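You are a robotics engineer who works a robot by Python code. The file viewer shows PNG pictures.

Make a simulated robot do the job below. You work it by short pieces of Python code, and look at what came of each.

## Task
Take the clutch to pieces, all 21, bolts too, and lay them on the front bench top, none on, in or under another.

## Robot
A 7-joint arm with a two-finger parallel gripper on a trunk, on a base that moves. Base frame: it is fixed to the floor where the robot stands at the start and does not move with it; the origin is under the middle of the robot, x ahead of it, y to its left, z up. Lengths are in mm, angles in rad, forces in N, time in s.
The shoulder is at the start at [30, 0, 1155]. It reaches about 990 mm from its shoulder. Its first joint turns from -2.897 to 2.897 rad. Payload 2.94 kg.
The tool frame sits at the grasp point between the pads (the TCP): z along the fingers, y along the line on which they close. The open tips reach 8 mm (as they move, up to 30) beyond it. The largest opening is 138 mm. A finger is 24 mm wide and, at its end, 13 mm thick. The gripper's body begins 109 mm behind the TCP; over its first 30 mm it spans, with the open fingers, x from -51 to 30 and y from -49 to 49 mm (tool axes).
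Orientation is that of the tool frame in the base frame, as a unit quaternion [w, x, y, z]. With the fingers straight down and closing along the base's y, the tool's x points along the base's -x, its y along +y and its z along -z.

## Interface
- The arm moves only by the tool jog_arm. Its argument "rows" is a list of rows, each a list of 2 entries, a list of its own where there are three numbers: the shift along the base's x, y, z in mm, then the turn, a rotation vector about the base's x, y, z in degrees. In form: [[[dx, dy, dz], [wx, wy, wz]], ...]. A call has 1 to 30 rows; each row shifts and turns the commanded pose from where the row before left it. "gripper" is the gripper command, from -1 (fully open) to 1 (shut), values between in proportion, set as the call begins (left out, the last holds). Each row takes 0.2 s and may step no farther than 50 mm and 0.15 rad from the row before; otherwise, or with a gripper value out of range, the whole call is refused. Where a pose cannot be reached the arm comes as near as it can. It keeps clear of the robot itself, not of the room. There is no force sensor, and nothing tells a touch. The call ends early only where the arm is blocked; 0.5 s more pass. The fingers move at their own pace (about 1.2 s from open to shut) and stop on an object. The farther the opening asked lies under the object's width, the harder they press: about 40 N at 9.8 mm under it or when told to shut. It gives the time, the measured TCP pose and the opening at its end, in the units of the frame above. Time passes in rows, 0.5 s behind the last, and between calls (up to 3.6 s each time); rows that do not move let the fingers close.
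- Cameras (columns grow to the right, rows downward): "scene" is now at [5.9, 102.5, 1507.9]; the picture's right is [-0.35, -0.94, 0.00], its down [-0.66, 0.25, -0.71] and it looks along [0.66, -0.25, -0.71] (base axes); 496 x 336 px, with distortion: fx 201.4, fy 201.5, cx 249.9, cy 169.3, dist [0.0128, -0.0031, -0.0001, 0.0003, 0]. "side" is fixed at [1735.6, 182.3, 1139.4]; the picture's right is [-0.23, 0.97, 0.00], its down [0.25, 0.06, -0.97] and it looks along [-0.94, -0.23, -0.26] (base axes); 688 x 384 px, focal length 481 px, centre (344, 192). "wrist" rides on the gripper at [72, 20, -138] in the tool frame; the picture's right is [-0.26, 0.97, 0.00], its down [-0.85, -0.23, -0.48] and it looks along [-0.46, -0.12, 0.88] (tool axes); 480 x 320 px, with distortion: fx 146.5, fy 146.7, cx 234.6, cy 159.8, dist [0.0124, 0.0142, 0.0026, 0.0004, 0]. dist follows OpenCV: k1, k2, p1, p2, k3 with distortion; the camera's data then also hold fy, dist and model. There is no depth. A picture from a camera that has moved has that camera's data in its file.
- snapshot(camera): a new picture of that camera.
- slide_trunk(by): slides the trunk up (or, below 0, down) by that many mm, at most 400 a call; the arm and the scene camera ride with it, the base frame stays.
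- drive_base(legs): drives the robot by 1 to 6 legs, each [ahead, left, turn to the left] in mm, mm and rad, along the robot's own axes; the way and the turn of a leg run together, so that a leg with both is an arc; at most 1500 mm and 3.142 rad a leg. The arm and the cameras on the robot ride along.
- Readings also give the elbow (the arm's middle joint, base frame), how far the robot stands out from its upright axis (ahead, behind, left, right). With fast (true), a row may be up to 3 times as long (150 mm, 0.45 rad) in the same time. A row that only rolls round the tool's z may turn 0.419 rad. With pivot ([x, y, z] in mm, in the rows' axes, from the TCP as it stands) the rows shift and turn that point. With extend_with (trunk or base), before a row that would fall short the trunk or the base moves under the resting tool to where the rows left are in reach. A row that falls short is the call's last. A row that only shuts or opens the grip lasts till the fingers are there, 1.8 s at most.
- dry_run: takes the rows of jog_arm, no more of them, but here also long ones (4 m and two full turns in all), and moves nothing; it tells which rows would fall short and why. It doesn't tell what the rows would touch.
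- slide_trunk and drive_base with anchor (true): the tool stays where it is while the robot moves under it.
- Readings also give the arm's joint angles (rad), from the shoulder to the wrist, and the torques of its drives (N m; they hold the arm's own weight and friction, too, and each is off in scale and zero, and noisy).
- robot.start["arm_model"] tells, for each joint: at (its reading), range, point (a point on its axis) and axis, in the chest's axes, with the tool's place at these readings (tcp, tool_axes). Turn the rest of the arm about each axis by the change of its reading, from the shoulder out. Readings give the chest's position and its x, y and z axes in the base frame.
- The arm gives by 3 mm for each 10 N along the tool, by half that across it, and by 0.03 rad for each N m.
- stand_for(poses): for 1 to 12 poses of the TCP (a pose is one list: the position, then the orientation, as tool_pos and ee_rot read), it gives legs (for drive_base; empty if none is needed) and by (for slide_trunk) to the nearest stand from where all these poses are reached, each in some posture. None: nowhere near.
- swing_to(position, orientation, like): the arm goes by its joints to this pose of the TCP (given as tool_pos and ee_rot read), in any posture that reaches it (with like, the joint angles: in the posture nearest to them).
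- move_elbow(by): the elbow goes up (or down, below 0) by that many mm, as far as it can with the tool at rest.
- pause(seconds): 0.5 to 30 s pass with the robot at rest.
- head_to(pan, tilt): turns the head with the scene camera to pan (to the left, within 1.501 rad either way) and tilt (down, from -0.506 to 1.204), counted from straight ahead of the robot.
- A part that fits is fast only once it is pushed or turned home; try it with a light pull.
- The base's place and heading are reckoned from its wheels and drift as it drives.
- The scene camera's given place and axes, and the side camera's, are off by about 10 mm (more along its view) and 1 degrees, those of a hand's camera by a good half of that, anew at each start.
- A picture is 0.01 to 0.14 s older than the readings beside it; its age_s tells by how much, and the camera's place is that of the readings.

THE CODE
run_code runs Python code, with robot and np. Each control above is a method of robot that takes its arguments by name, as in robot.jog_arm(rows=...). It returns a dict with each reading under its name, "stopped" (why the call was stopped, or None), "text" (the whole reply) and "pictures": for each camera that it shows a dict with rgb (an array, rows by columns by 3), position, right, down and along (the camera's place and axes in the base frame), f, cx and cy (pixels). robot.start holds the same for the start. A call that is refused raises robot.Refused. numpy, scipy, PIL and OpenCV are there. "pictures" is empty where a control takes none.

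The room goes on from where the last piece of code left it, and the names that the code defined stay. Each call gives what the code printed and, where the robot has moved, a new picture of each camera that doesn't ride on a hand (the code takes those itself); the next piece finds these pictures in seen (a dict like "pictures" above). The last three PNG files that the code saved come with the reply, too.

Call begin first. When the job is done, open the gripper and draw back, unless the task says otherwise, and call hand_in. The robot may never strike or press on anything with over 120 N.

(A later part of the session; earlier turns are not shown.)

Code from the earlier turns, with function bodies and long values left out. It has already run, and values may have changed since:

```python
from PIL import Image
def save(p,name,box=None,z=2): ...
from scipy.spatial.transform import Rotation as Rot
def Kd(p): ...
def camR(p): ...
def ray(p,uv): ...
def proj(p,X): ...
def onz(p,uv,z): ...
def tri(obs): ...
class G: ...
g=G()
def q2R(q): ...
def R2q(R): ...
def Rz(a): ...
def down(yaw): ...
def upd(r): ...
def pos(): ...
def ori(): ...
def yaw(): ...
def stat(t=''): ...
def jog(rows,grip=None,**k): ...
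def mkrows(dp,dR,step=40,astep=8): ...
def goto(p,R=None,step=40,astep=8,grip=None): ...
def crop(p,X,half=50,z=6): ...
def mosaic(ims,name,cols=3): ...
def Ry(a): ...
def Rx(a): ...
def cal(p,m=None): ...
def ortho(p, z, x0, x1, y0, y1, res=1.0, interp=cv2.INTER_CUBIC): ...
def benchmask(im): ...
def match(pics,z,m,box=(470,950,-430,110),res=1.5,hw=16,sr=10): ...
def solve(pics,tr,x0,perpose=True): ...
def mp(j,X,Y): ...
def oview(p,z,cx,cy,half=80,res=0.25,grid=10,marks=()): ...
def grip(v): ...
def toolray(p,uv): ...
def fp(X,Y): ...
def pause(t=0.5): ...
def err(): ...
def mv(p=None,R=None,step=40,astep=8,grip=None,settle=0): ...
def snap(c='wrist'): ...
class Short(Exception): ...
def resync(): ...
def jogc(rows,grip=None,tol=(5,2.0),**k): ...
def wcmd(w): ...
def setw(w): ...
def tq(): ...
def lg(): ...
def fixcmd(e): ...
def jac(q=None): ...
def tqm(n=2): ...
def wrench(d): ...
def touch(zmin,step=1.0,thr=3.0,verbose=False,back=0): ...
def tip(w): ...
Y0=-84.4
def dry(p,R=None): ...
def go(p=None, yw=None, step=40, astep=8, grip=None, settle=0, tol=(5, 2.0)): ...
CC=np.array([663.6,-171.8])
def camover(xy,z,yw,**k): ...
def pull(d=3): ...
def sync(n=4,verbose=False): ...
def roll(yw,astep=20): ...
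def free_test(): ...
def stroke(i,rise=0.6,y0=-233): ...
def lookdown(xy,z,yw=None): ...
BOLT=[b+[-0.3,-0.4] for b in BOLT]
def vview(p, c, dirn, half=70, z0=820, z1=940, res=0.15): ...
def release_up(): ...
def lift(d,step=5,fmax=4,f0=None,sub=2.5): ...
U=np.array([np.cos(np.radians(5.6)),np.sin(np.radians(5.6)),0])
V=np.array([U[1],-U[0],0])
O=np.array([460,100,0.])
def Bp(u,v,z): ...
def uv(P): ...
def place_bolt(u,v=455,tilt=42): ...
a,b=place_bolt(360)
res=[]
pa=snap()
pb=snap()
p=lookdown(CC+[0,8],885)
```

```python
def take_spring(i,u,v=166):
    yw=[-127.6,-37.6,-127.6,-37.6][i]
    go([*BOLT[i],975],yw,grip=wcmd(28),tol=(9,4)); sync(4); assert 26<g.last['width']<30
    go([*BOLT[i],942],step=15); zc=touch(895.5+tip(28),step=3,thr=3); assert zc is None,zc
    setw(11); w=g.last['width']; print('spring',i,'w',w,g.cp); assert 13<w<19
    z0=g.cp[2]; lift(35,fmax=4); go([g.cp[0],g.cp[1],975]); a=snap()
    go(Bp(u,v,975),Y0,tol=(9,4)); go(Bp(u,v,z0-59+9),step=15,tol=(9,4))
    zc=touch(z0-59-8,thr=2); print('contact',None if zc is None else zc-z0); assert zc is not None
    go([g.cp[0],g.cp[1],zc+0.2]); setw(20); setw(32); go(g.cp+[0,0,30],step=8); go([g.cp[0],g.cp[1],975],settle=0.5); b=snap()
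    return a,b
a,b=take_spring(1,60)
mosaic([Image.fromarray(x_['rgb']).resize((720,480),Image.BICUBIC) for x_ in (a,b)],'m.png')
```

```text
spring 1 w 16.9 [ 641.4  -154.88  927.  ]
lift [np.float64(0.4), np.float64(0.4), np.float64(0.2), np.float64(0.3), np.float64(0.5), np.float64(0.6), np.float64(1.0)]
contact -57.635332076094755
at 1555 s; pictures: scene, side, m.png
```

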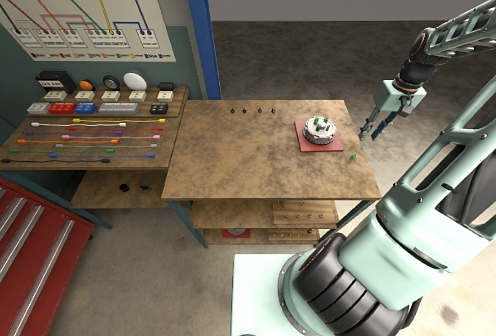

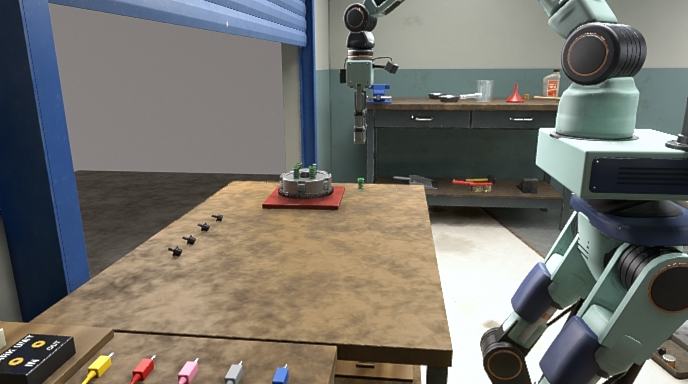

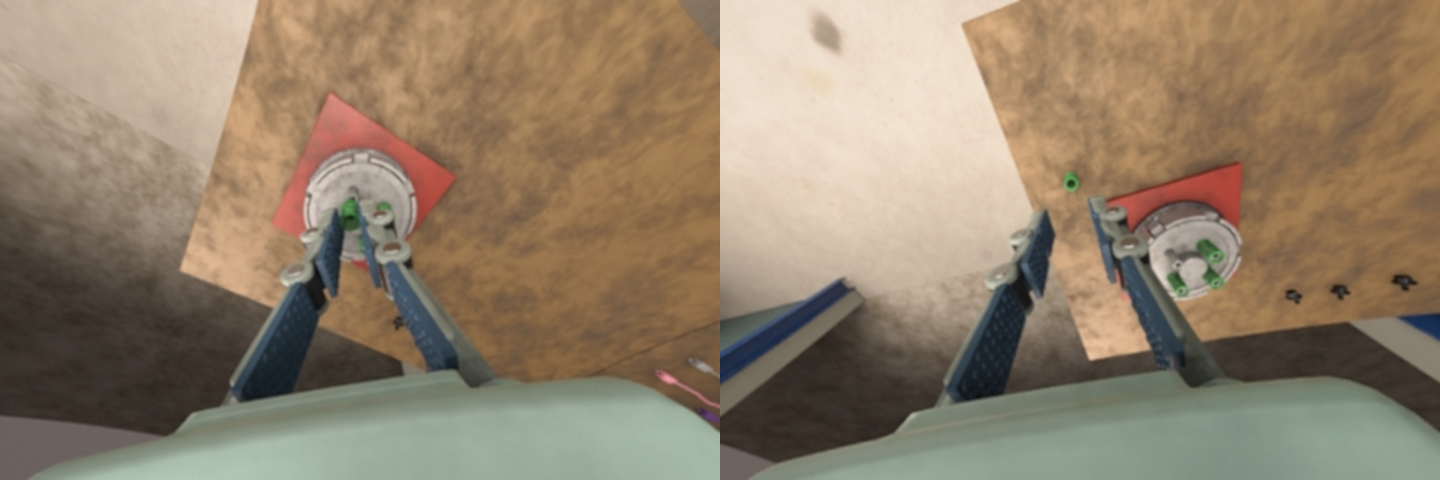

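```python
res=[take_spring(i,u)[1] for i,u in ((0,118),(2,176),(3,234))]
go([*CC,975],Y0,grip=-1,tol=(9,4)); sync()
p=lookdown(CC+[0,8],885)
oview(cal(p),900,*CC,half=60,res=0.15,grid=5,marks=BOLT).save('o.png'); save(res[-1],'w.png',z=1.5)
```

```text
spring 0 w 16.9 [ 680.52 -149.8   927.  ]
lift [np.float64(0.6), np.float64(0.3), np.float64(0.3), np.float64(0.7), np.float64(0.5), np.float64(0.9), np.float64(0.4)]
contact -58.838288809216124
spring 2 w 16.8 [ 646.48 -194.    927.  ]
lift [np.float64(0.2), np.float64(0.1), np.float64(0.2), np.float64(0.1), np.float64(0.3), np.float64(0.2), np.float64(-0.5)]
contact -57.91145219586258
spring 3 w 16.9 [ 685.6  -188.92  927.  ]
lift [np.float64(0.3), np.float64(0.4), np.float64(0.6), np.float64(0.1), np.float64(-0.1), np.float64(-0.2), np.float64(0.1)]
contact -58.999950217165065
at 1697 s; pictures: scene, side, o.png, w.png
```

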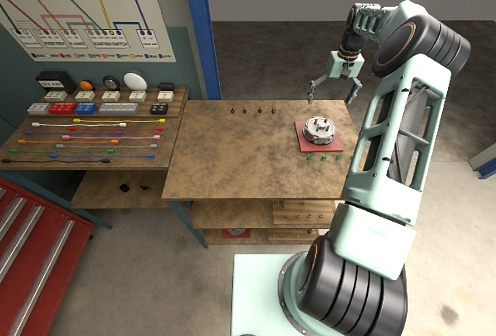

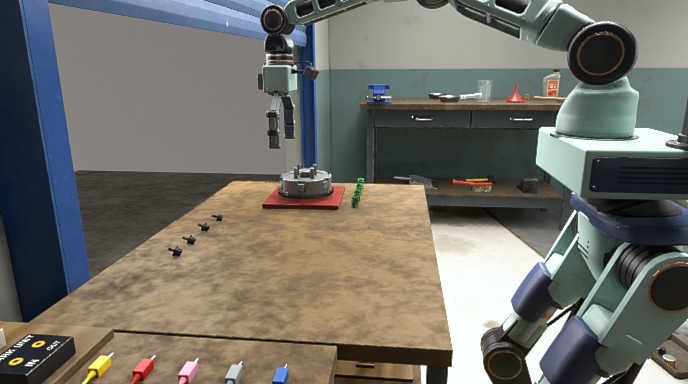

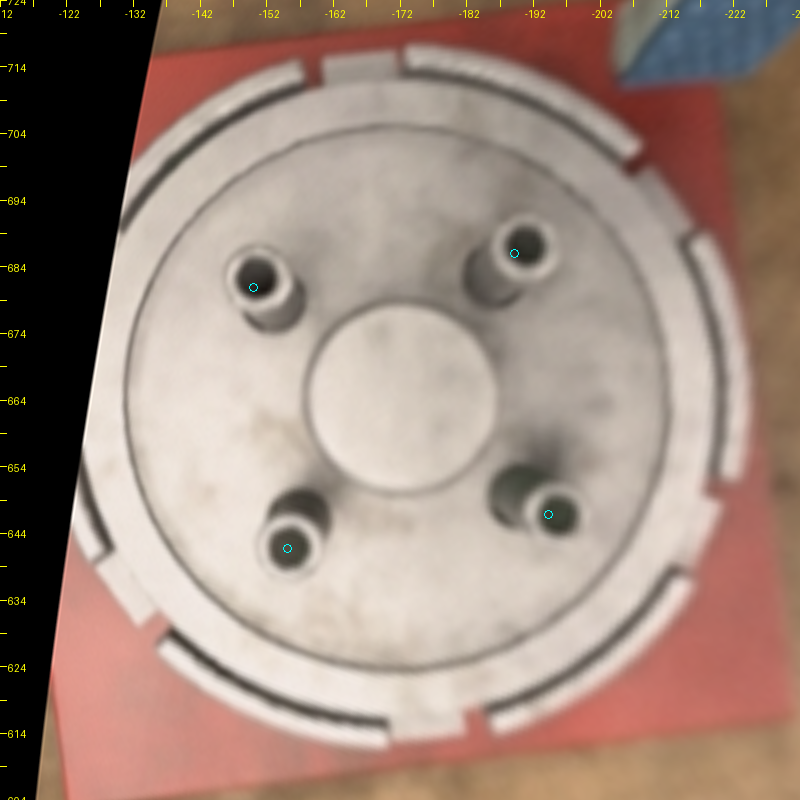

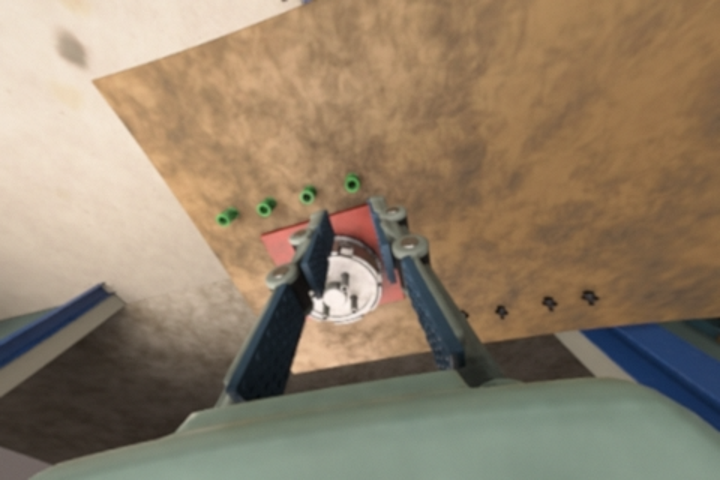

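```python
CC=np.array([664.0,-171.9])
go([*CC,965],-82.6,grip=wcmd(42)); sync(6); assert 40<g.last['width']<44
go([*CC,942],step=10); zc=touch(884+tip(42),step=2,thr=3); assert zc is None,zc
f0=tqm(); setw(0); print(g.last['width'],g.cp,err(),wrench(tqm()-f0)); z0=g.cp[2]
lift(9,step=1.5,fmax=7,f0=f0); lift(36,step=4,fmax=7,f0=f0); print(g.last['width'])
S=snap('side'); p=snap()
mosaic([Image.fromarray(S['rgb']).crop((260,120,350,210)).resize((720,720),Image.BICUBIC),Image.fromarray(p['rgb']).crop((165,70,305,210)).resize((720,720),Image.BICUBIC)],'m.png')
```

```text
31.7 [ 664.  -171.9  914. ] (array([-0.8, -0.4,  0.2]), array([ 0.17, -0.15, -0.02])) [-0.35 -0.51 -0.13  0.16 -0.03 -0.02]
lift [np.float64(-2.0), np.float64(-1.5), np.float64(-1.4), np.float64(-1.4), np.float64(-0.8), np.float64(-1.2)]
lift [np.float64(-1.5), np.float64(-1.0), np.float64(-1.0), np.float64(-1.1), np.float64(-1.3), np.float64(-1.0), np.float64(-0.7), np.float64(-1.2), np.float64(-0.9)]
31.7
at 1742 s; pictures: scene, side, m.png
```

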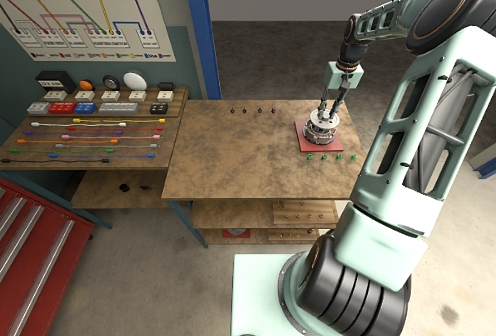

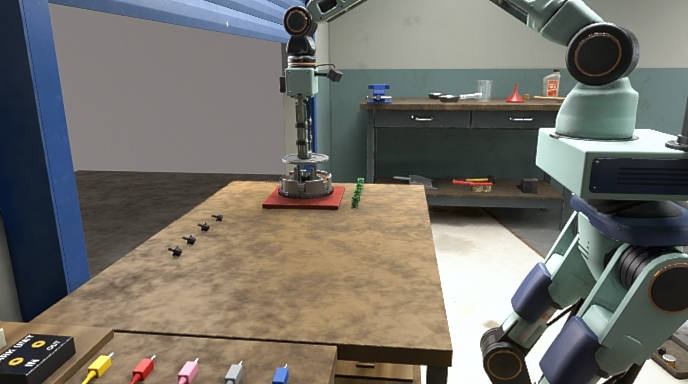

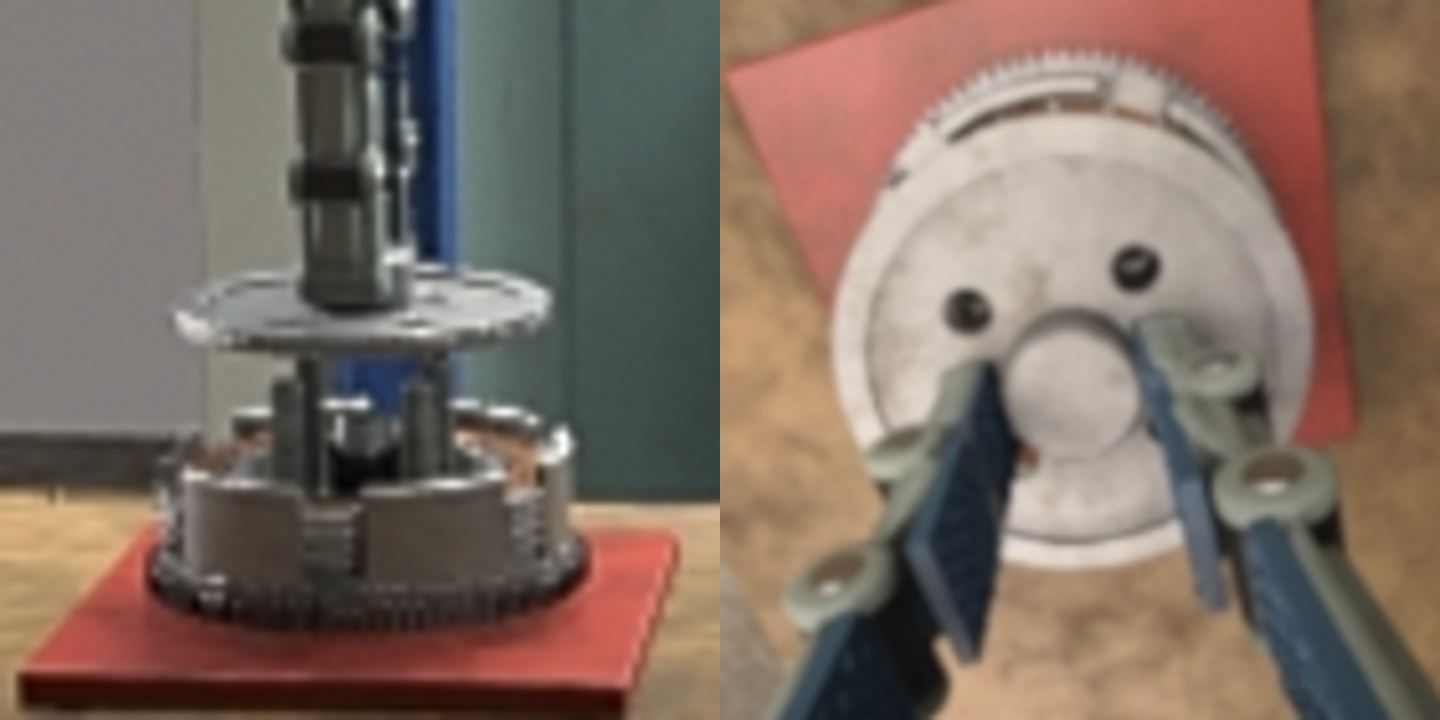

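```python
def chk(p,yw):
    t=dry(p,down(yw)); assert 'every row' in t,t
def place(u,v,zguess,yw=None,zc_hi=985,above=12,thr=2.5):
    yw=g.yw if yw is None else yw
    go([g.cp[0],g.cp[1],zc_hi],step=15,tol=(9,4)); chk(Bp(u,v,zc_hi),yw)
    go(Bp(u,v,zc_hi),yw,step=25,astep=6,tol=(9,4)); chk(Bp(u,v,zguess-5),yw); sync(2)
    go(Bp(u,v,zguess+above+15),step=15,tol=(7,3)); go(Bp(u,v,zguess+above),step=5,tol=(7,3))
    zc=touch(zguess-12,step=1.5,thr=thr); print('contact',None if zc is None else zc-zguess); assert zc is not None
    go([g.cp[0],g.cp[1],zc-0.3],tol=(7,3)); return zc
zc=place(590,335,z0-53); print(z0-zc+820)
setw(36); setw(46); go(g.cp+[0,0,30],step=10); go([g.cp[0],g.cp[1],975])
go([*CC,975],Y0,grip=-1,tol=(9,4)); sync()
go([*CC,935],Y0,settle=0.5); pa=snap()
go([*CC,935],Y0-90,settle=0.5); pb=snap()
go([*CC,935],Y0+90,settle=0.5); pc=snap()
go([*CC,962],Y0)
p=lookdown(CC+[0,8],885)
oview(cal(p),872,*CC,half=70,res=0.14,grid=5,marks=BOLT).save('o.png')
mosaic([oview(cal(x_),880,*CC,half=70,res=0.25,grid=10,marks=BOLT) for x_ in (pa,pb,pc)],'m.png')
```

```text
contact -2.4904451652367925
875.4904451652368
at 1794 s; pictures: scene, side, o.png, m.png
```

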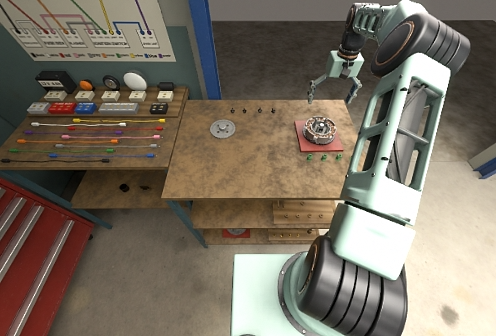

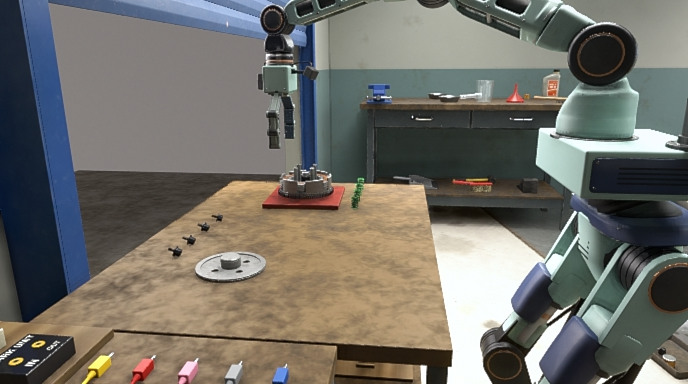

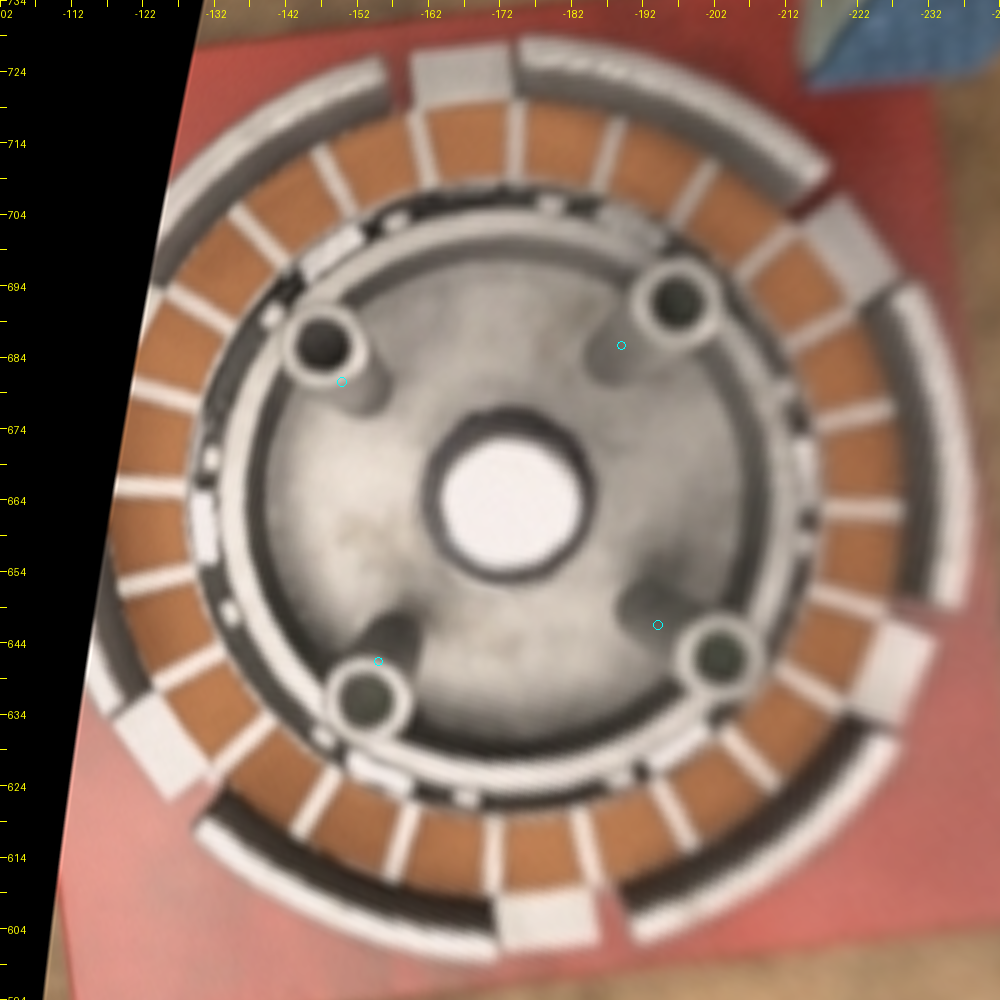

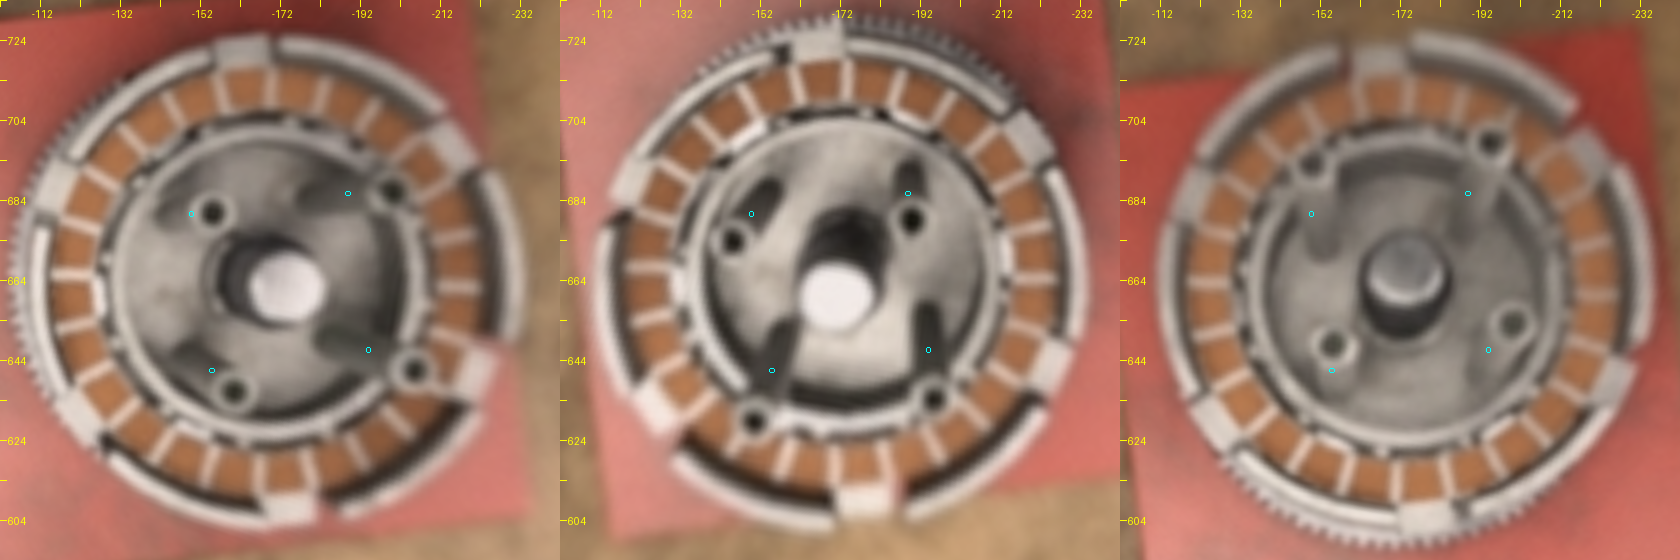

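```python
Vs=[]
go([*CC,965],Y0)
for yw,off in [(Y0,25),(Y0-90,25),(Y0+90,25),(Y0,-20)]:
    c=CC+down(yw).apply([off,0,0])[:2]
    go([*c,965],yw); go([*c,920],step=15,settle=0.5); Vs.append(snap()); go([*c,965])
def upcrop(p,X,half=45,z=8):
    return crop(cal(p),X,half,z)[0].rotate(180)
mosaic([upcrop(x_,[*CC,872],40,9) for x_ in Vs],'m.png',2)
go([*CC,975],Y0)
S=snap('side'); save(S,'s.png',(270,155,345,205),12)
```

```text
at 1816 s; pictures: scene, side, m.png, s.png
```

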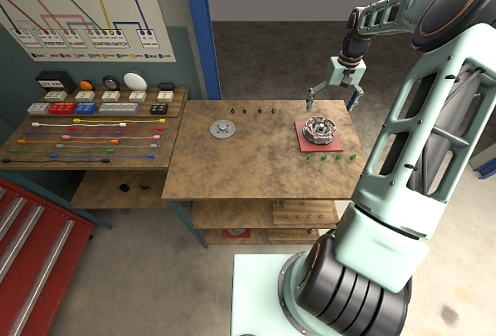

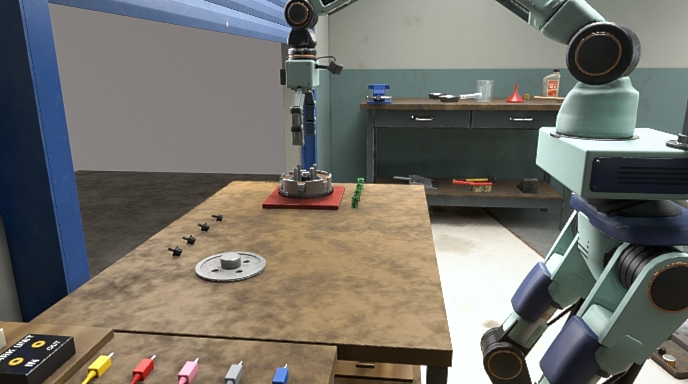

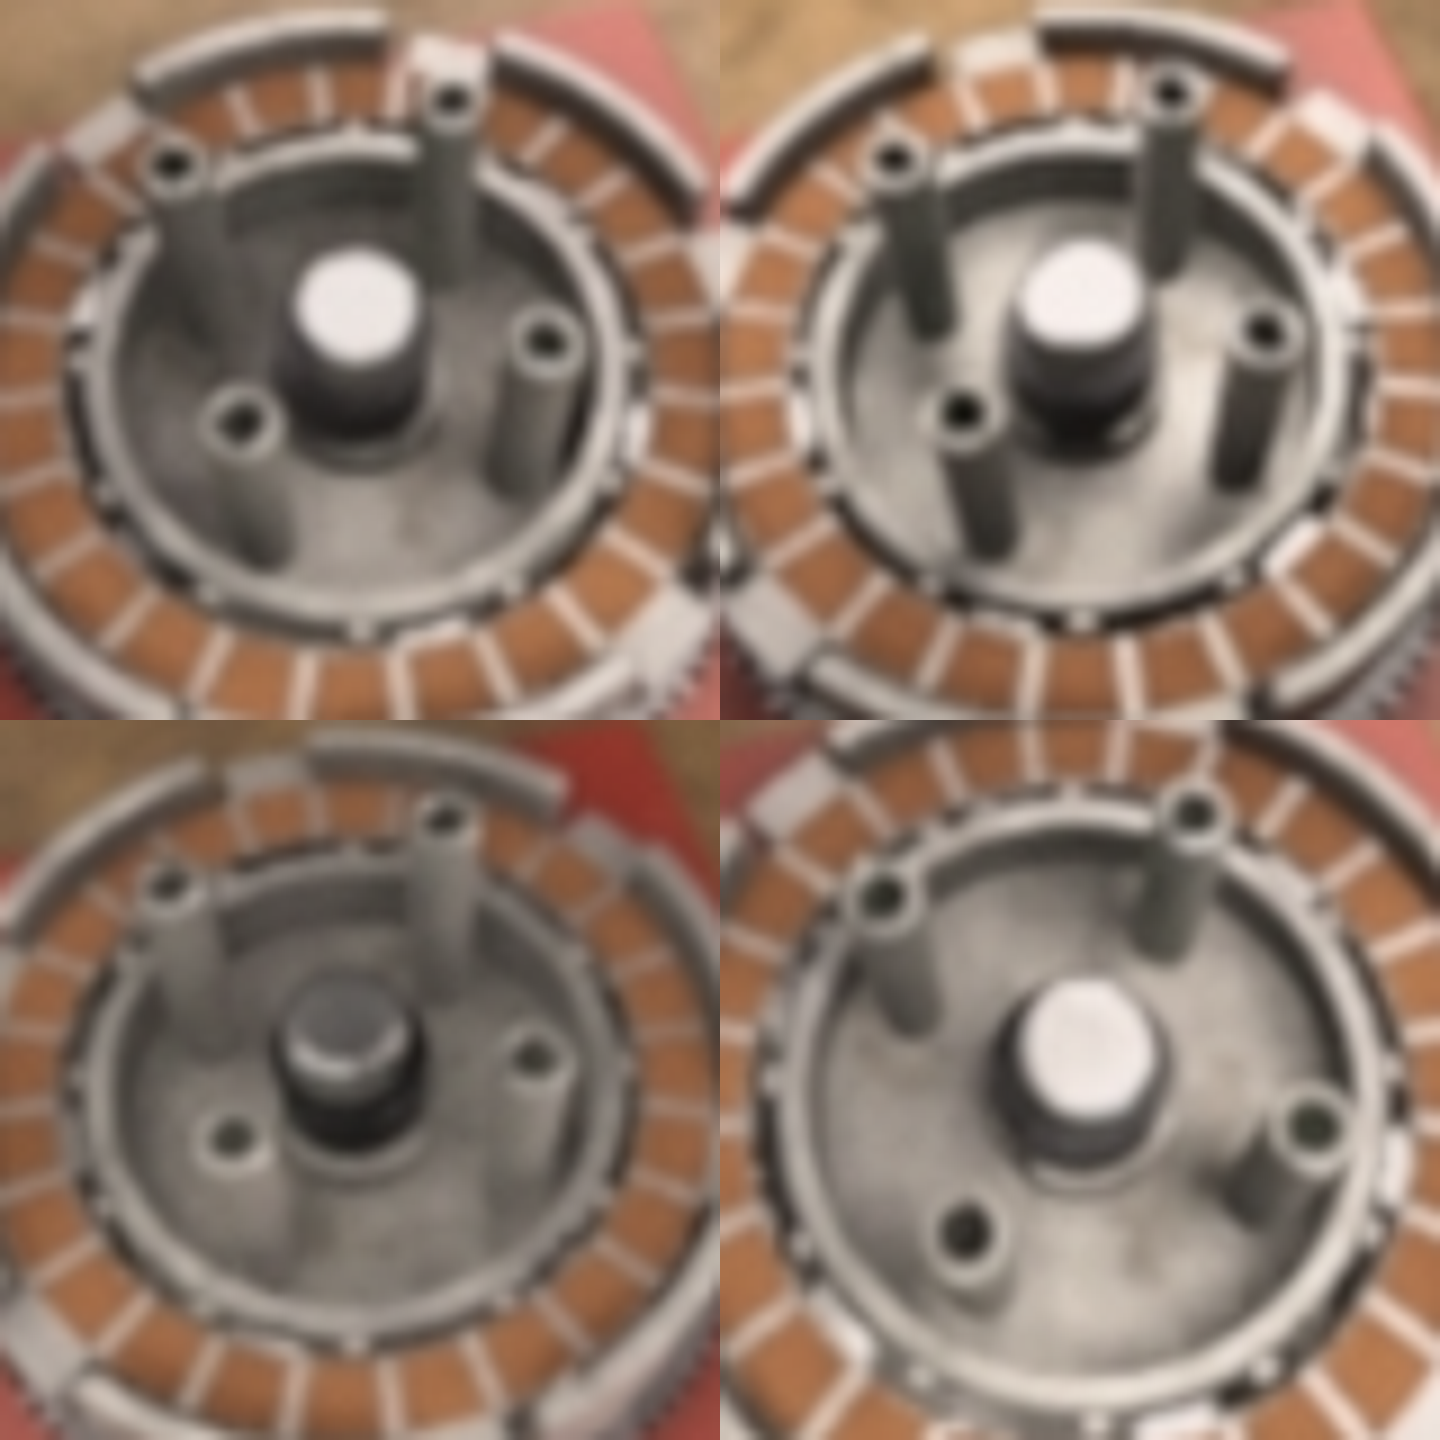

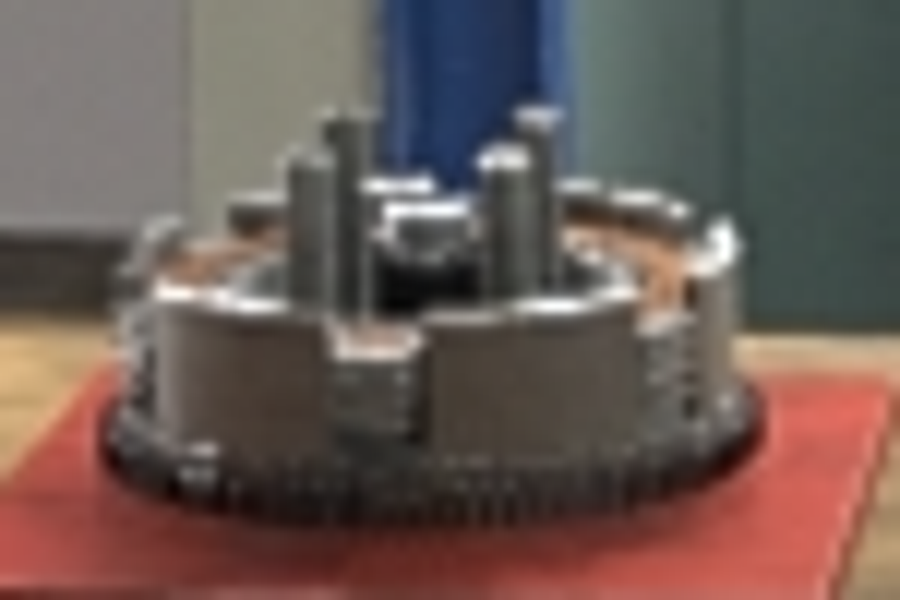

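```python
def vp(j,X,Y):
    q=cal(Vs[j]); _,o=crop(q,[*CC,872],40,9); X=719-(X%720); Y=719-(Y%720)
    return (q,(o[0]+(X+.5)/9-.5,o[1]+(Y+.5)/9-.5))
print('cap',tri([vp(0,357,305),vp(1,1080,293),vp(2,347,1027),vp(3,1086,1047)]))
print('post',tri([vp(0,452,98),vp(1,893,158),vp(2,545-310,1140),vp(3,1194,815)]),tri([vp(0,452,98),vp(3,1194,815)]))
go([*CC,965],-82.6,grip=wcmd(0)); sync(4); assert g.last['width']<2
go([*CC,893+tip(0)+6],step=8); zc=touch(882+tip(0),back=6); print('cap top',zc-tip(0))
CAP=zc-tip(0)
setw(32); zc=touch(CAP-7+tip(32),step=2,thr=3); assert zc is None,zc
f0=tqm(); setw(0); print(g.last['width'],g.cp,err(),wrench(tqm()-f0)); z0=g.cp[2]
print(free_test())
```

```text
cap (array([ 662.97, -171.06,  889.24]), [array([ 0. , -0.1]), array([-0.1, -0.2]), array([0.2, 0. ]), array([-0.3,  0.5])])
post (array([ 646.59, -179.88,  914.48]), [array([-1.9, -3.8]), array([-10.8,   6.4]), array([-21.5,  12. ]), array([-3.6, -7.2])]) (array([ 646.39, -191.91,  906.13]), [array([ 0.3, -0.1]), array([-0.3,  0.1])])
cap top 891.9580061242832
17.7 [ 664.   -171.9   916.38] (array([-0.4 , -0.5 , -1.78]), array([ 0.07,  0.25, -0.18])) [ 0.17 -0.19  0.15  0.07  0.03 -0.01]
  pull 2.5: -0.4 N [ 0.    0.5  -1.48]
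  pull 4.5: -0.3 N [-1.    0.8  -0.18]
  pull 6.5: -0.2 N [-0.4  -0.9  -2.18]
True
at 1850 s; pictures: scene, side
```

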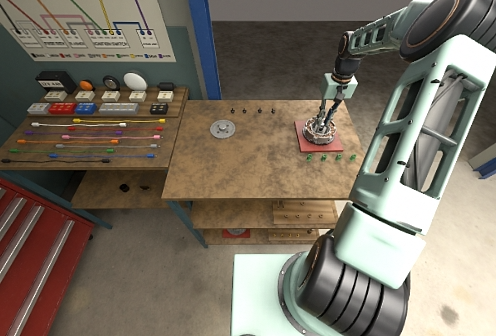

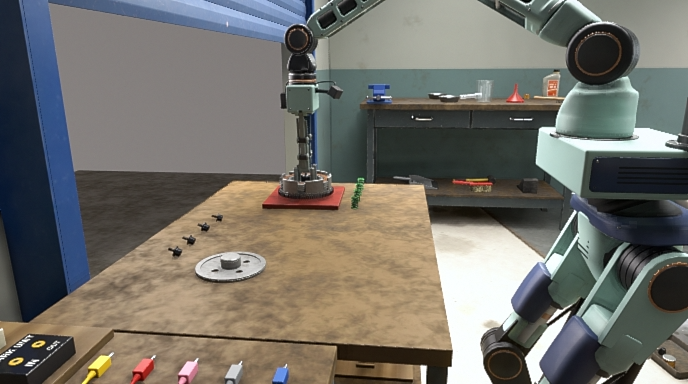

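```python
lift(50,step=5,fmax=3.5); print(g.last['width'])
S=snap('side'); p=snap()
mosaic([Image.fromarray(S['rgb']).crop((260,120,350,210)).resize((720,720),Image.BICUBIC),Image.fromarray(p['rgb']).crop((185,80,285,180)).resize((720,720),Image.BICUBIC)],'m.png')
```

```text
lift [np.float64(0.6), np.float64(0.5), np.float64(0.2), np.float64(0.3), np.float64(0.3), np.float64(1.0), np.float64(0.7), np.float64(0.4), np.float64(0.3), np.float64(0.4)]
17.7
at 1863 s; pictures: scene, side, m.png
```

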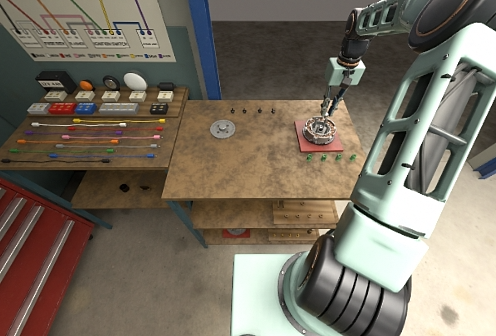

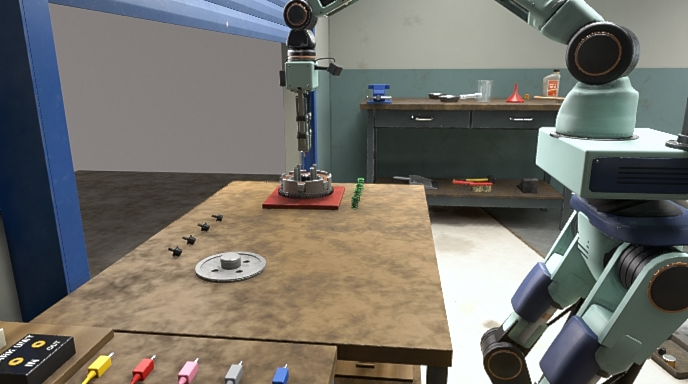

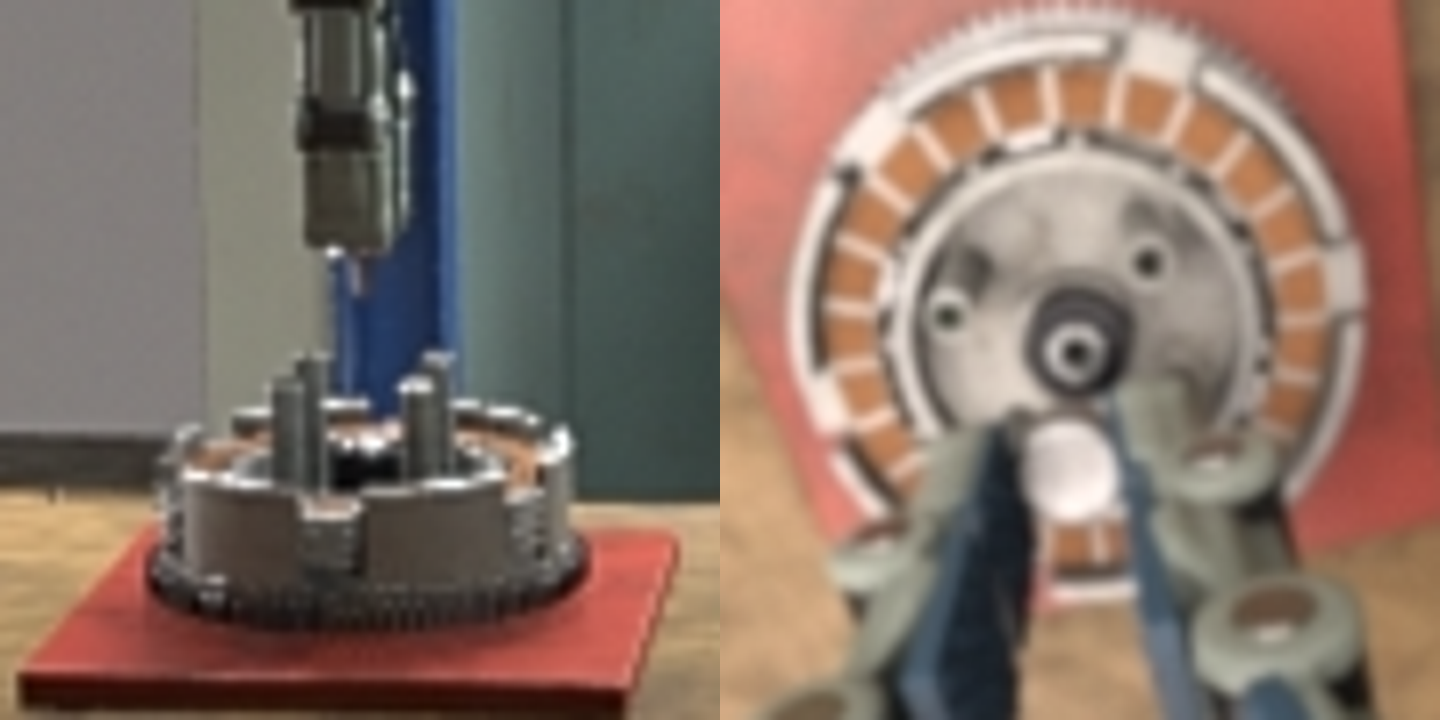

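```python
def place_pin(u,v=455,tilt=50):
    go([g.cp[0],g.cp[1],1000],None,step=20,tol=(9,4)); go(Bp(u,280,1000),Y0,tol=(9,4)); sync(2)
    Rt=Rot.from_rotvec(np.cross([0,0,-1],V)*np.radians(tilt))*down(Y0); zt=Rt.apply([0,0,1])
    P=Bp(u,v,832.6)-28.8*zt
    t=dry(P+[0,0,60],Rt); assert 'every row' in t,t
    mv(P+[0,0,60],Rt,step=25); mv(P+[0,0,12],step=10)
    zc=touch(P[2]-7,thr=2.0); print('contact',None if zc is None else zc-P[2]); assert zc is not None
    mv([P[0],P[1],zc+0.3]); setw(21); pause(2); a=snap(); setw(26); pause(2); setw(36); pause(1)
    mv(g.cp+[0,0,60],step=8,settle=0.5); b=snap(); pause(3); c=snap()
    mv(Bp(u,280,1000),down(Y0)); g.yw=Y0
    return a,b,c
res=place_pin(625)
mosaic([Image.fromarray(x_['rgb']).crop((165,50,305,190)).rotate(180).resize((560,560),Image.BICUBIC) for x_ in res],'m.png')
go([*CC,975],Y0,grip=-1,tol=(9,4)); sync()
p=lookdown(CC+[0,4],875)
oview(cal(p),876,*CC,half=45,res=0.1,grid=5).save('o.png')
```

```text
contact 1.478239150392369
at 1915 s; pictures: scene, side, m.png, o.png
```

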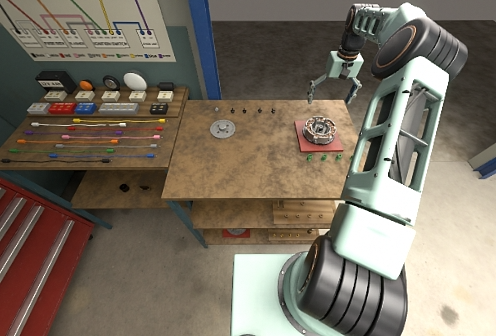

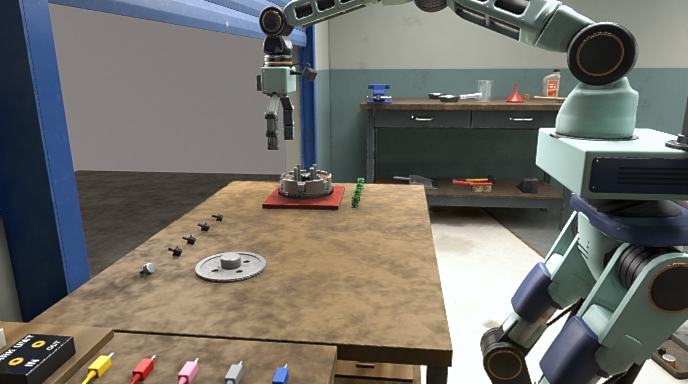

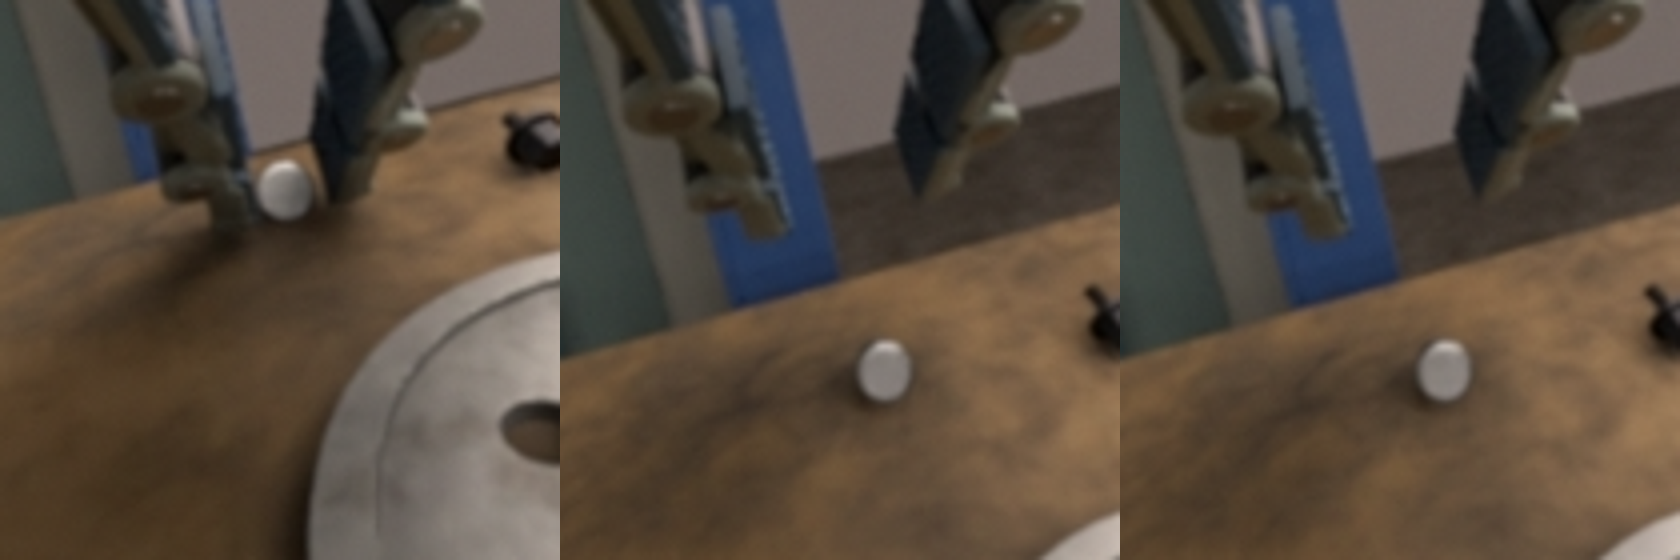

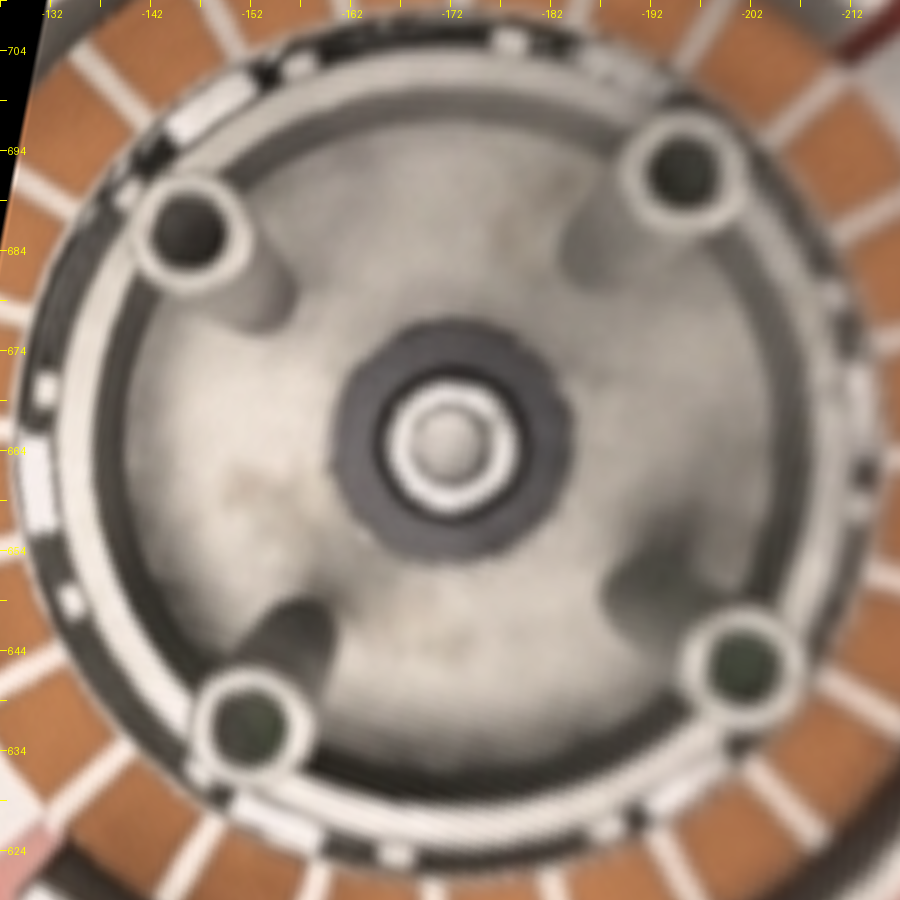

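```python
go([*CC,965],-82.6,grip=wcmd(0)); setw(0); sync(6); assert g.last['width']<2
go([*CC,912+tip(0)],step=10); zc=touch(884+tip(0),step=3); assert zc is None,zc
zc=touch(870+tip(0),back=5); print('shaft top',zc-tip(0),err())
setw(15); zc=touch(868+tip(15),back=5); print('ring top',zc-tip(15),err()); RT=zc-tip(15)
setw(33); zc=touch(RT-8+tip(33),step=2,thr=3); assert zc is None,zc
a=snap(); f0=tqm(); setw(0); print(g.last['width'],g.cp,err(),wrench(tqm()-f0)); z0=g.cp[2]
print(free_test())
b=snap()
mosaic([Image.fromarray(x_['rgb']).crop((185,80,285,180)).resize((700,700),Image.BICUBIC) for x_ in (a,b)],'m.png')
```

```text
shaft top 881.7430387012265 (array([ 0.2 , -0.8 ,  1.14]), array([-0.01,  0.16, -0.11]))
ring top 879.295055207202 (array([-1.2 ,  1.2 ,  0.76]), array([0.08, 0.09, 0.3 ]))
24.0 [ 664.   -171.9   902.84] (array([ 0.1 , -0.8 ,  0.26]), array([ 0.15,  0.17, -0.18])) [ 0.09 -0.79  0.13  0.25  0.04 -0.01]
  pull 2.5: 0.1 N [-0.3  -0.2   0.86]
  pull 4.5: -0.4 N [-0.2  -0.7  -0.14]
  pull 6.5: -0.7 N [-0.7  -0.2  -0.94]
True
at 1968 s; pictures: scene, side, m.png
```

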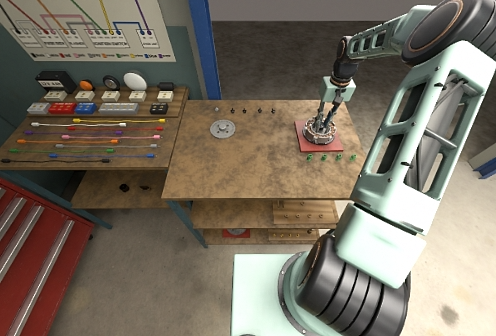

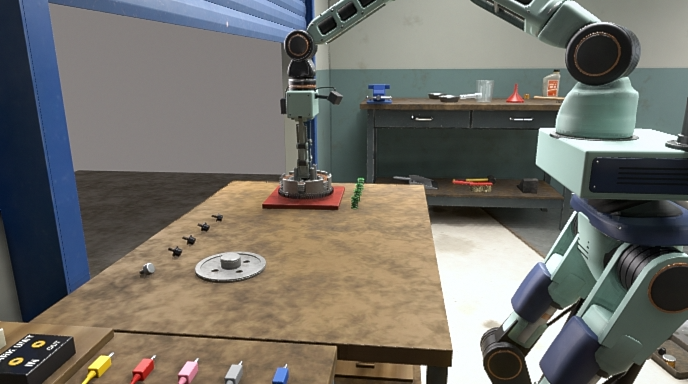

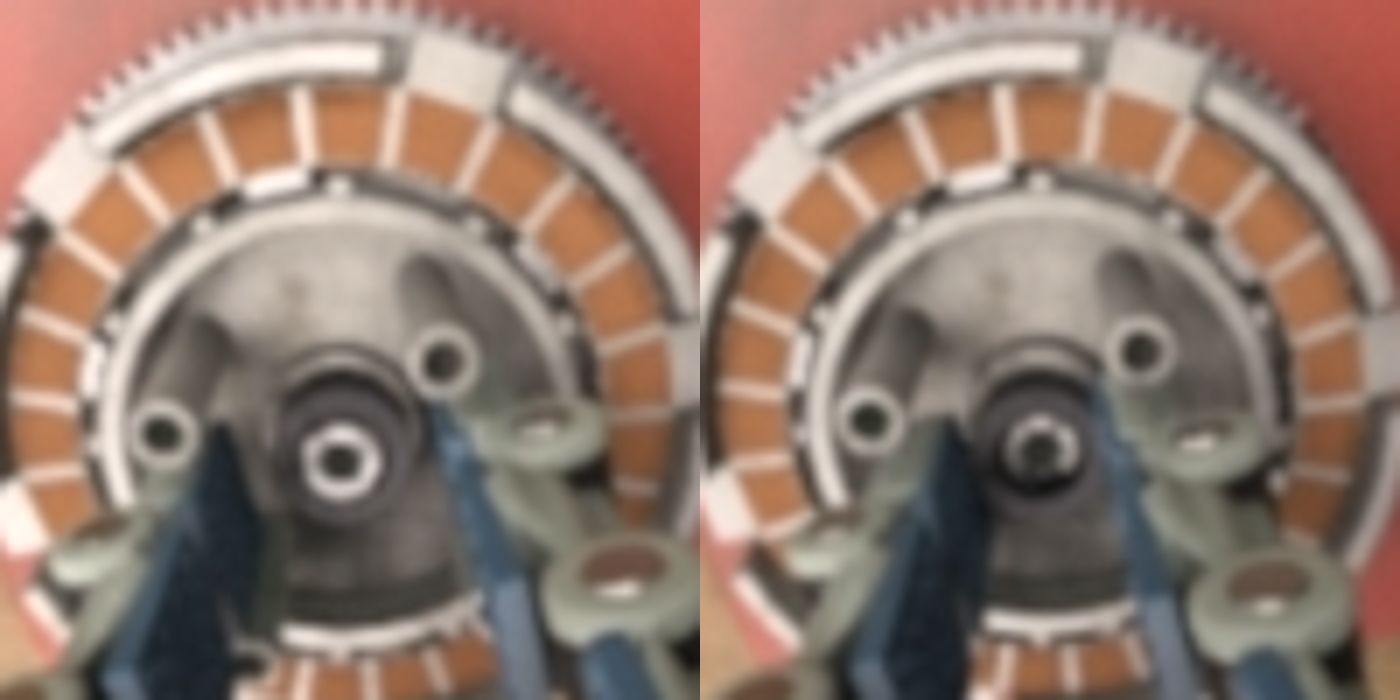

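```python
lift(30,step=5,fmax=3.5); print(g.last['width'])
zc=place(720,255,z0-44,Y0,above=14,thr=2); print('bottom was at',z0-zc+820)
setw(28); setw(38); go(g.cp+[0,0,25],step=8); go([g.cp[0],g.cp[1],975]); a=snap()
go([*CC,975],Y0,grip=-1,tol=(9,4)); sync()
Vs=[]
for yw,off in [(Y0,25),(Y0-90,25)]:
    c=CC+down(yw).apply([off,0,0])[:2]
    go([*c,965],yw); go([*c,915],step=15,settle=0.5); Vs.append(snap()); go([*c,965])
p=lookdown(CC+[0,4],875)
oview(cal(p),866,*CC,half=45,res=0.1,grid=5).save('o.png')
mosaic([upcrop(x_,[*CC,872],40,9) for x_ in Vs],'m.png',2)
```

```text
lift [np.float64(-0.8), np.float64(0.1), np.float64(0.8), np.float64(0.4), np.float64(0.7), np.float64(0.5)]
24.0
contact -2.8216620229679847
bottom was at 866.821662022968
at 2029 s; pictures: scene, side, o.png, m.png
```

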